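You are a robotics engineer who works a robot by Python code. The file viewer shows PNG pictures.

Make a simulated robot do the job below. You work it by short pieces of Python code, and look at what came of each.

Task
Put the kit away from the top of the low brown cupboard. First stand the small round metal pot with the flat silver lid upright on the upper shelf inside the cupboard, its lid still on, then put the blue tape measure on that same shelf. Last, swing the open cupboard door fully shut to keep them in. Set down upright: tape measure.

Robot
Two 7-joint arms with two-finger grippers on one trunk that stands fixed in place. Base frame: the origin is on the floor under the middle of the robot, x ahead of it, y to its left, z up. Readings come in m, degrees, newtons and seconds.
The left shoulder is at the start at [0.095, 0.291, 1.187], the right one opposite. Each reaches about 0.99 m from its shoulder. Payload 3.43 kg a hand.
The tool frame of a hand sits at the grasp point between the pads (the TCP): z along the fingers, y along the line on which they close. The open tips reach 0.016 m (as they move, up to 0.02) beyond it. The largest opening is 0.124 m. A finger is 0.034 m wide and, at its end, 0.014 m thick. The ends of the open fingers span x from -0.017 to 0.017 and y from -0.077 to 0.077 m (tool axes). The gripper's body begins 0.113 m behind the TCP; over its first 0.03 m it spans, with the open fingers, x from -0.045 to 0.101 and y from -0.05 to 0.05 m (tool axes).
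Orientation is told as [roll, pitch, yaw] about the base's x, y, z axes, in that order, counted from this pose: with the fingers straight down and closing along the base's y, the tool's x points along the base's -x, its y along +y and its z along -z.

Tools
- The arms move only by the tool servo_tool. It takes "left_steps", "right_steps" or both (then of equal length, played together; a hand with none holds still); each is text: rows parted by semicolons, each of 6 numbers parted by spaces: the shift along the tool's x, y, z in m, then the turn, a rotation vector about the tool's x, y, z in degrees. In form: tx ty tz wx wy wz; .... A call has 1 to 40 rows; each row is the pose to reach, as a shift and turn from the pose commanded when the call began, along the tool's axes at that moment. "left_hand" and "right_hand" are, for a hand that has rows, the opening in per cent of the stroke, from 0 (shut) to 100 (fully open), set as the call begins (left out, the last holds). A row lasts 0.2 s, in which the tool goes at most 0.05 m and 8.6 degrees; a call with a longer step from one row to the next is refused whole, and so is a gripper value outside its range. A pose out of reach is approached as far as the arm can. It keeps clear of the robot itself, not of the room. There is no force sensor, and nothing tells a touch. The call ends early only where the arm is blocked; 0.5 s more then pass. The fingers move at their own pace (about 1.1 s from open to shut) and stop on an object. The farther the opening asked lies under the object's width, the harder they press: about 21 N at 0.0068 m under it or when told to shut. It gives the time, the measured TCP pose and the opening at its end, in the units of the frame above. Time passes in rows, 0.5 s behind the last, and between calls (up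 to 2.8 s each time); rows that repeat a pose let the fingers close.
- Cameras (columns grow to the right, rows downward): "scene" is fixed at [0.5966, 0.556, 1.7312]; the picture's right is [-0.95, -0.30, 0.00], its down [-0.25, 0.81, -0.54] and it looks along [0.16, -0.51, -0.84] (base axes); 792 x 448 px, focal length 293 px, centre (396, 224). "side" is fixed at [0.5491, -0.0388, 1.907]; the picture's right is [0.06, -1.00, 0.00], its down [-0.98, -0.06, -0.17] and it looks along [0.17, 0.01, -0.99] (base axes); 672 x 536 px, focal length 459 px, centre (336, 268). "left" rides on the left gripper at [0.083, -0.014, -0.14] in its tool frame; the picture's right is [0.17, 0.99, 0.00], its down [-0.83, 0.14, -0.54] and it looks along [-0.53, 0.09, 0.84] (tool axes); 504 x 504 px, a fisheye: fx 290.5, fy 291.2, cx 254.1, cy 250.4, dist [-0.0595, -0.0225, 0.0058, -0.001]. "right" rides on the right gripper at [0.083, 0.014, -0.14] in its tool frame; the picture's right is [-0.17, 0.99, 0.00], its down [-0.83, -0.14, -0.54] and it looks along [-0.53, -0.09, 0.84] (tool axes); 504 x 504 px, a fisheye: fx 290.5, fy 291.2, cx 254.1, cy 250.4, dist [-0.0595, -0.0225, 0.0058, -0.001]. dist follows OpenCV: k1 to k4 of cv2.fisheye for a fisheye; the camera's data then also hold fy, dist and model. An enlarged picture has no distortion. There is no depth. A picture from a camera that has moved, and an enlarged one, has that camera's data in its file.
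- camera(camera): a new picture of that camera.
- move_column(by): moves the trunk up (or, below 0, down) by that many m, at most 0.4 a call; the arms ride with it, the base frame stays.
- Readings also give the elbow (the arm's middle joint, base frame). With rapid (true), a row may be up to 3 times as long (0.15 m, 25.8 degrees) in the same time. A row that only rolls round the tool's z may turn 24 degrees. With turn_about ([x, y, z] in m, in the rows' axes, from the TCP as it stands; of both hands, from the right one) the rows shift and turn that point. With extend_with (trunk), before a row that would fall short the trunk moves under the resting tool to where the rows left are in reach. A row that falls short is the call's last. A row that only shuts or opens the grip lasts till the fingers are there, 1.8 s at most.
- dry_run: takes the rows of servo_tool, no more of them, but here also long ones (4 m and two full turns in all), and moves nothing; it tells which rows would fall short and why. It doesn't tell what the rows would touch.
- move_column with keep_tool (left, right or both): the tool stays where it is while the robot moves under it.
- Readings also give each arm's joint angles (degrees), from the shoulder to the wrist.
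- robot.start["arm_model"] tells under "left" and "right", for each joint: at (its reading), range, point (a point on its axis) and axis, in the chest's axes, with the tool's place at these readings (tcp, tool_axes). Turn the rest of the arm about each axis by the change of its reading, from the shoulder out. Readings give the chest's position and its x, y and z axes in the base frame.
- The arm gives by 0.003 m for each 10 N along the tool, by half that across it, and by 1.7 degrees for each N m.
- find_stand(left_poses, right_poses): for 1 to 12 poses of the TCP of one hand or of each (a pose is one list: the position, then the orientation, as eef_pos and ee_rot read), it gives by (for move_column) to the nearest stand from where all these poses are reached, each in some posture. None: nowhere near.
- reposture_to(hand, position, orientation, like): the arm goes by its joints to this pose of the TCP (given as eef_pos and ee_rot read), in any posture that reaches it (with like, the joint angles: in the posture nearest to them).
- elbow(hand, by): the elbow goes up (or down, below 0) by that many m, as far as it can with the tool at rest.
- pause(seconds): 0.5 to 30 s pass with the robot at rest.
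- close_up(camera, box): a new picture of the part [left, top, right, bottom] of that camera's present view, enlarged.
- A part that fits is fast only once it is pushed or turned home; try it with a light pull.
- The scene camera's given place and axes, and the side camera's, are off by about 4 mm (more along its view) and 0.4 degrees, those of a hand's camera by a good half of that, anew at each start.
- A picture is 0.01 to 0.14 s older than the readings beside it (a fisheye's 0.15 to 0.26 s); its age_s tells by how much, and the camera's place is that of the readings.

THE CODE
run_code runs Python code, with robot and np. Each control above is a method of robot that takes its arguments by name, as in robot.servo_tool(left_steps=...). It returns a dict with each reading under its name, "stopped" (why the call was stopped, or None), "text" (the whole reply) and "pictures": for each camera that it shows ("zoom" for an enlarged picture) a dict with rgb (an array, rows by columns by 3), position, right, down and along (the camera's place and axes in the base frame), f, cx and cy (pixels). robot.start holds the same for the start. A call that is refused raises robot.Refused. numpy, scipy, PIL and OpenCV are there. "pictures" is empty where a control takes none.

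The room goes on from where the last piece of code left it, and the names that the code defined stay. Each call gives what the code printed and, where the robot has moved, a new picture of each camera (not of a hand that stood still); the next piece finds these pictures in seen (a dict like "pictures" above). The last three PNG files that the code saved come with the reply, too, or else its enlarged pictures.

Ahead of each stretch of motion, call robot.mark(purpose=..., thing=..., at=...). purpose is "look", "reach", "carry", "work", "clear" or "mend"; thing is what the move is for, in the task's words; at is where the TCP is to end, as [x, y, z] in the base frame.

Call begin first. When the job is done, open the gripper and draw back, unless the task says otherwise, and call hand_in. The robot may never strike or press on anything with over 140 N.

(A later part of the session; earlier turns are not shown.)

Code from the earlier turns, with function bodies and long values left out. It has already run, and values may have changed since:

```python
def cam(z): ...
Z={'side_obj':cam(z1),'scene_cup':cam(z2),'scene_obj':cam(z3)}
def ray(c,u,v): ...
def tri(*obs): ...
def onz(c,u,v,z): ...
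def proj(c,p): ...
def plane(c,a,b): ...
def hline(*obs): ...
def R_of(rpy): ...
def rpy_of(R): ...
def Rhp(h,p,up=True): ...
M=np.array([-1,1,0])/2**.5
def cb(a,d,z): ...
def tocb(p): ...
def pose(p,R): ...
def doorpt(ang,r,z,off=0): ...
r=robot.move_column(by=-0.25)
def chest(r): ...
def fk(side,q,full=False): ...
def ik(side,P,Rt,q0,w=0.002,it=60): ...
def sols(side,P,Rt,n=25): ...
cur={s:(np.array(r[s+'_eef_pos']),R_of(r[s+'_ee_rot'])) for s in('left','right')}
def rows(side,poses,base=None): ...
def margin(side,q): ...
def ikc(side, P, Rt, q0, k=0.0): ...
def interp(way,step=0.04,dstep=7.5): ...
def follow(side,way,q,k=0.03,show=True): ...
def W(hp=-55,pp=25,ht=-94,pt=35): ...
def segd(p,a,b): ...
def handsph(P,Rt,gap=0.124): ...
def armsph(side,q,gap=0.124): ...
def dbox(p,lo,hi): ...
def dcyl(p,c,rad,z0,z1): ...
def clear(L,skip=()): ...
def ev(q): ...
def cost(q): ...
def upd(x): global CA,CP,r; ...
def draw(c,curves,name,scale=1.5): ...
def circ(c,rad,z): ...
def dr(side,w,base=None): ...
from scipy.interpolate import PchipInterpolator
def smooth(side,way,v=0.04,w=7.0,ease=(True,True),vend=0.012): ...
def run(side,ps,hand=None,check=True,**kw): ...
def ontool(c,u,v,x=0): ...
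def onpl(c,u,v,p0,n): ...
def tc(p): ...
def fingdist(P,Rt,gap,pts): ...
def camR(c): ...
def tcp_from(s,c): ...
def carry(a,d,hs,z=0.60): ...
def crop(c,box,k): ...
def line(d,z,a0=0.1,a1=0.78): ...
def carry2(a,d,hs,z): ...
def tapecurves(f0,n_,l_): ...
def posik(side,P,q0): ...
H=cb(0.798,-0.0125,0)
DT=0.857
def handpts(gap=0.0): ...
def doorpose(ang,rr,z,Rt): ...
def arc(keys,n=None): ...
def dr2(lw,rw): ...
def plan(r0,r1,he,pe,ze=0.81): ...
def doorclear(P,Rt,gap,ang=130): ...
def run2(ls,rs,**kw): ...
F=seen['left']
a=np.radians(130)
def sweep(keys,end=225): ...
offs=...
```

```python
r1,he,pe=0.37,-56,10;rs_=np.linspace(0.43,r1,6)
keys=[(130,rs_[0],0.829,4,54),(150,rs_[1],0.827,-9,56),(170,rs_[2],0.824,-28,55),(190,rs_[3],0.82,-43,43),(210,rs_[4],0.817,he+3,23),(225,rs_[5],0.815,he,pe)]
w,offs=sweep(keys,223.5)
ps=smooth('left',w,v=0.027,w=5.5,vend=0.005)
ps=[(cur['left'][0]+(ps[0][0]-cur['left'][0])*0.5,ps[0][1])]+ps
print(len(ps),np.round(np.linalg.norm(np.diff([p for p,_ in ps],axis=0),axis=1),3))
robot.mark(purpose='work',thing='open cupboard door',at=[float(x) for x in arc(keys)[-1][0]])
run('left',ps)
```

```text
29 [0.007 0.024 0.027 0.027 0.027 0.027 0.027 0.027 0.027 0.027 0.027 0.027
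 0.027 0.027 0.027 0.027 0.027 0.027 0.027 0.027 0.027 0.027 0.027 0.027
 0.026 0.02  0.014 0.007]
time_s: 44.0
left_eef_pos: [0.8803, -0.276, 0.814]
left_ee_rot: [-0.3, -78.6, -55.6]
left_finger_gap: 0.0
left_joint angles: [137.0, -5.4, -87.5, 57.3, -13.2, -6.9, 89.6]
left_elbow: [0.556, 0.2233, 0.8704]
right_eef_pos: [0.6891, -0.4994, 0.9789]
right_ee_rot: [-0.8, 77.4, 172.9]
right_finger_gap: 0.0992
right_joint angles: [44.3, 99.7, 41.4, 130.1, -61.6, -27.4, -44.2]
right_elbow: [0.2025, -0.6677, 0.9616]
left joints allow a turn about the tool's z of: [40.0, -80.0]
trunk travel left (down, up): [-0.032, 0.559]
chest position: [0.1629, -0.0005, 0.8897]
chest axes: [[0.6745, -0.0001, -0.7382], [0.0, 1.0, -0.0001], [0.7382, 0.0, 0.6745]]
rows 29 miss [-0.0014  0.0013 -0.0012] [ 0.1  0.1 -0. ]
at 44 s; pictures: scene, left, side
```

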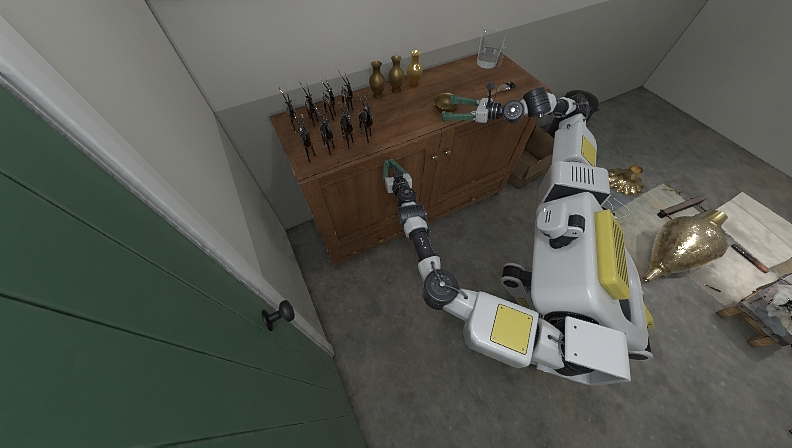

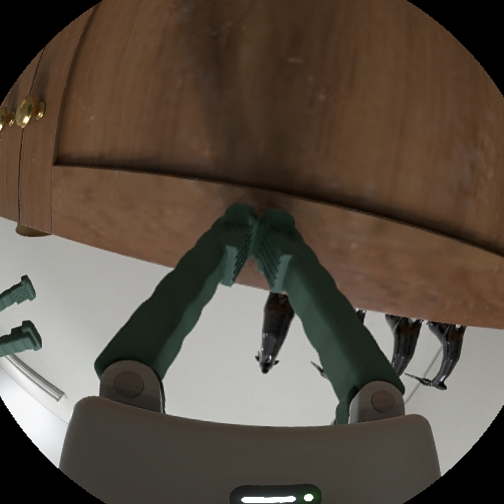

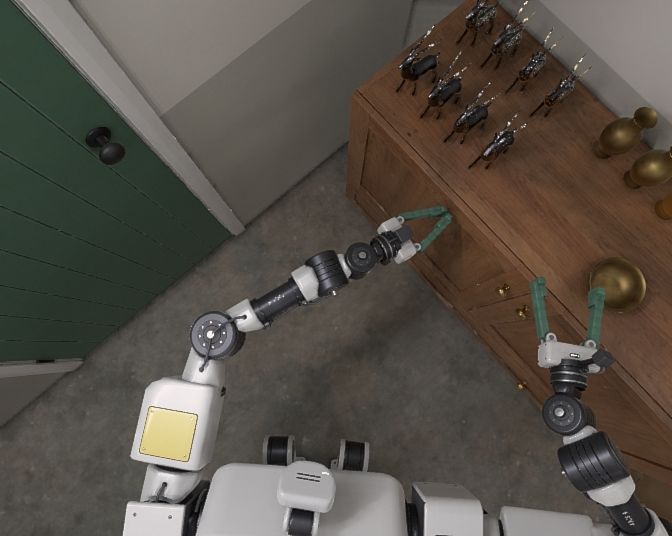

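```python
Z['d1']=cam(robot.close_up(camera='scene',box=[410,110,470,170]))
Z['d2']=cam(robot.close_up(camera='right',box=[220,280,360,420]))
Z['d3']=cam(robot.close_up(camera='side',box=[420,180,560,330]))
```

```text
at 44 s; pictures: 240_zoom.png, 241_zoom.png, 242_zoom.png
```

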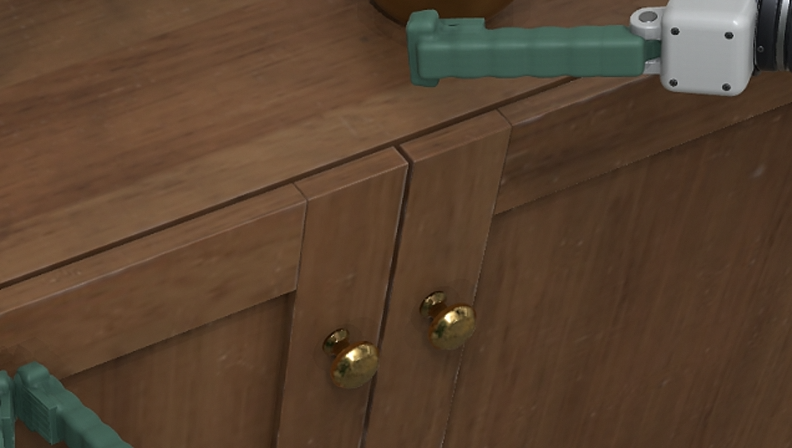

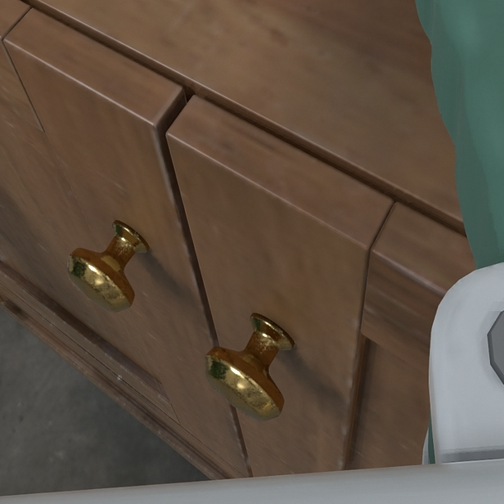

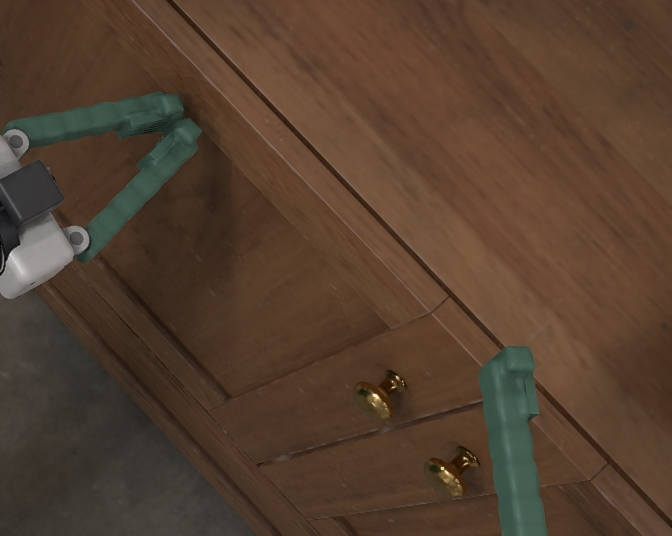

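```python
P0,Rc=cur['left']
end=P0+0.13*M+np.array([0,0.02,0.0])
ps=smooth('left',[(end,Rhp(-48,16,False))],v=0.04,vend=0.015)
robot.mark(purpose='clear',thing='cupboard door',at=[float(x) for x in end])
run('left',ps,hand=100)
Z['e1']=cam(robot.close_up(camera='right',box=[220,280,360,420]))
Z['e2']=cam(robot.close_up(camera='scene',box=[260,30,560,270]))
```

```text
time_s: 45.8
left_eef_pos: [0.7901, -0.1666, 0.815]
left_ee_rot: [-0.1, -74.1, -48.1]
left_finger_gap: 0.124
left_joint angles: [139.1, 13.8, -85.0, 96.8, -25.6, -32.6, 103.2]
left_elbow: [0.5565, 0.3519, 0.8819]
right_eef_pos: [0.6892, -0.4994, 0.9789]
right_ee_rot: [-0.8, 77.4, 172.9]
right_finger_gap: 0.0992
right_joint angles: [44.5, 100.0, 41.6, 129.9, -61.8, -27.0, -44.0]
right_elbow: [0.2039, -0.6634, 0.9559]
left joints allow a turn about the tool's z of: [300.0, -130.0]
trunk travel left (down, up): [-0.032, 0.559]
chest position: [0.1624, -0.0, 0.8849]
chest axes: [[0.674, 0.0001, -0.7388], [-0.0001, 1.0, 0.0001], [0.7388, -0.0001, 0.674]]
rows 6 miss [ 0.0003 -0.0012 -0.0002] [-0.1 -0.  -0.2]
at 46 s; pictures: scene, left, side, 245_zoom.png, 246_zoom.png
```

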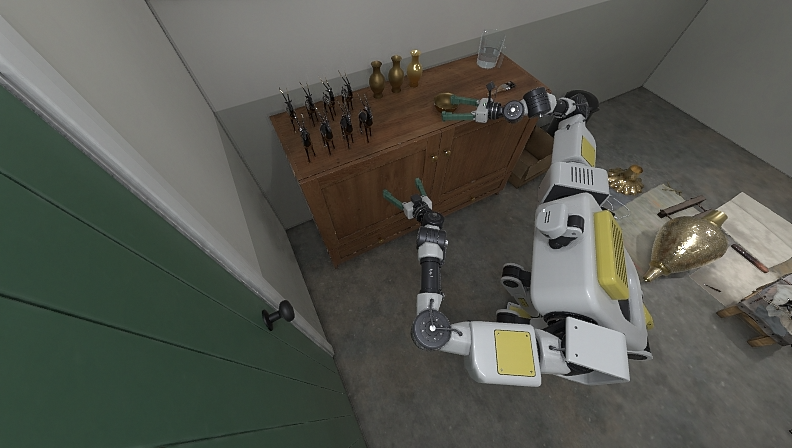

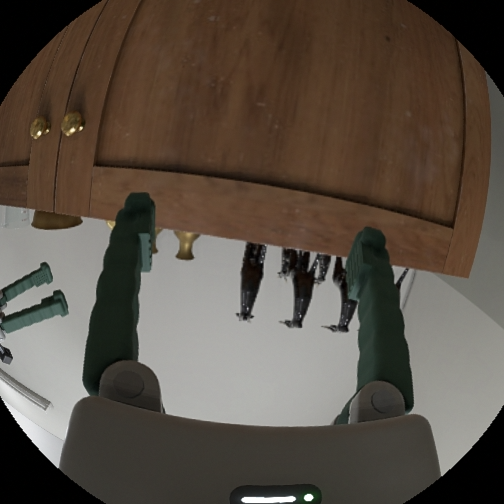

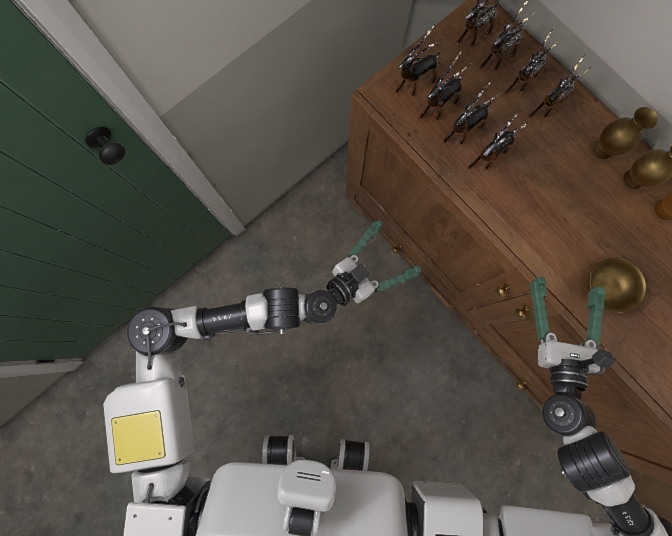

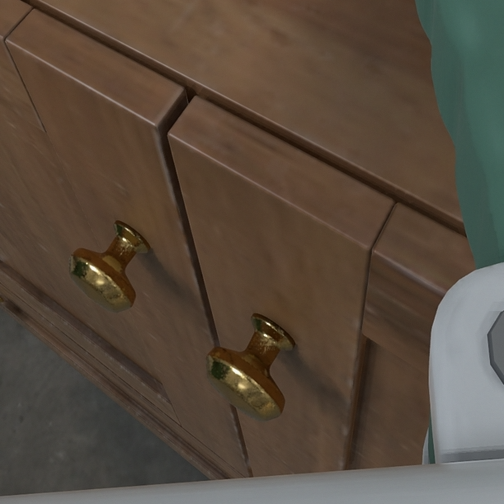

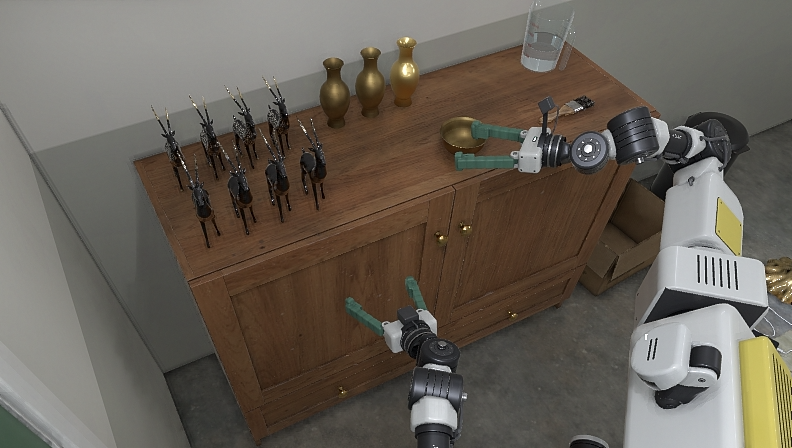

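Request:
hand_in()

```text
Handed in.
```

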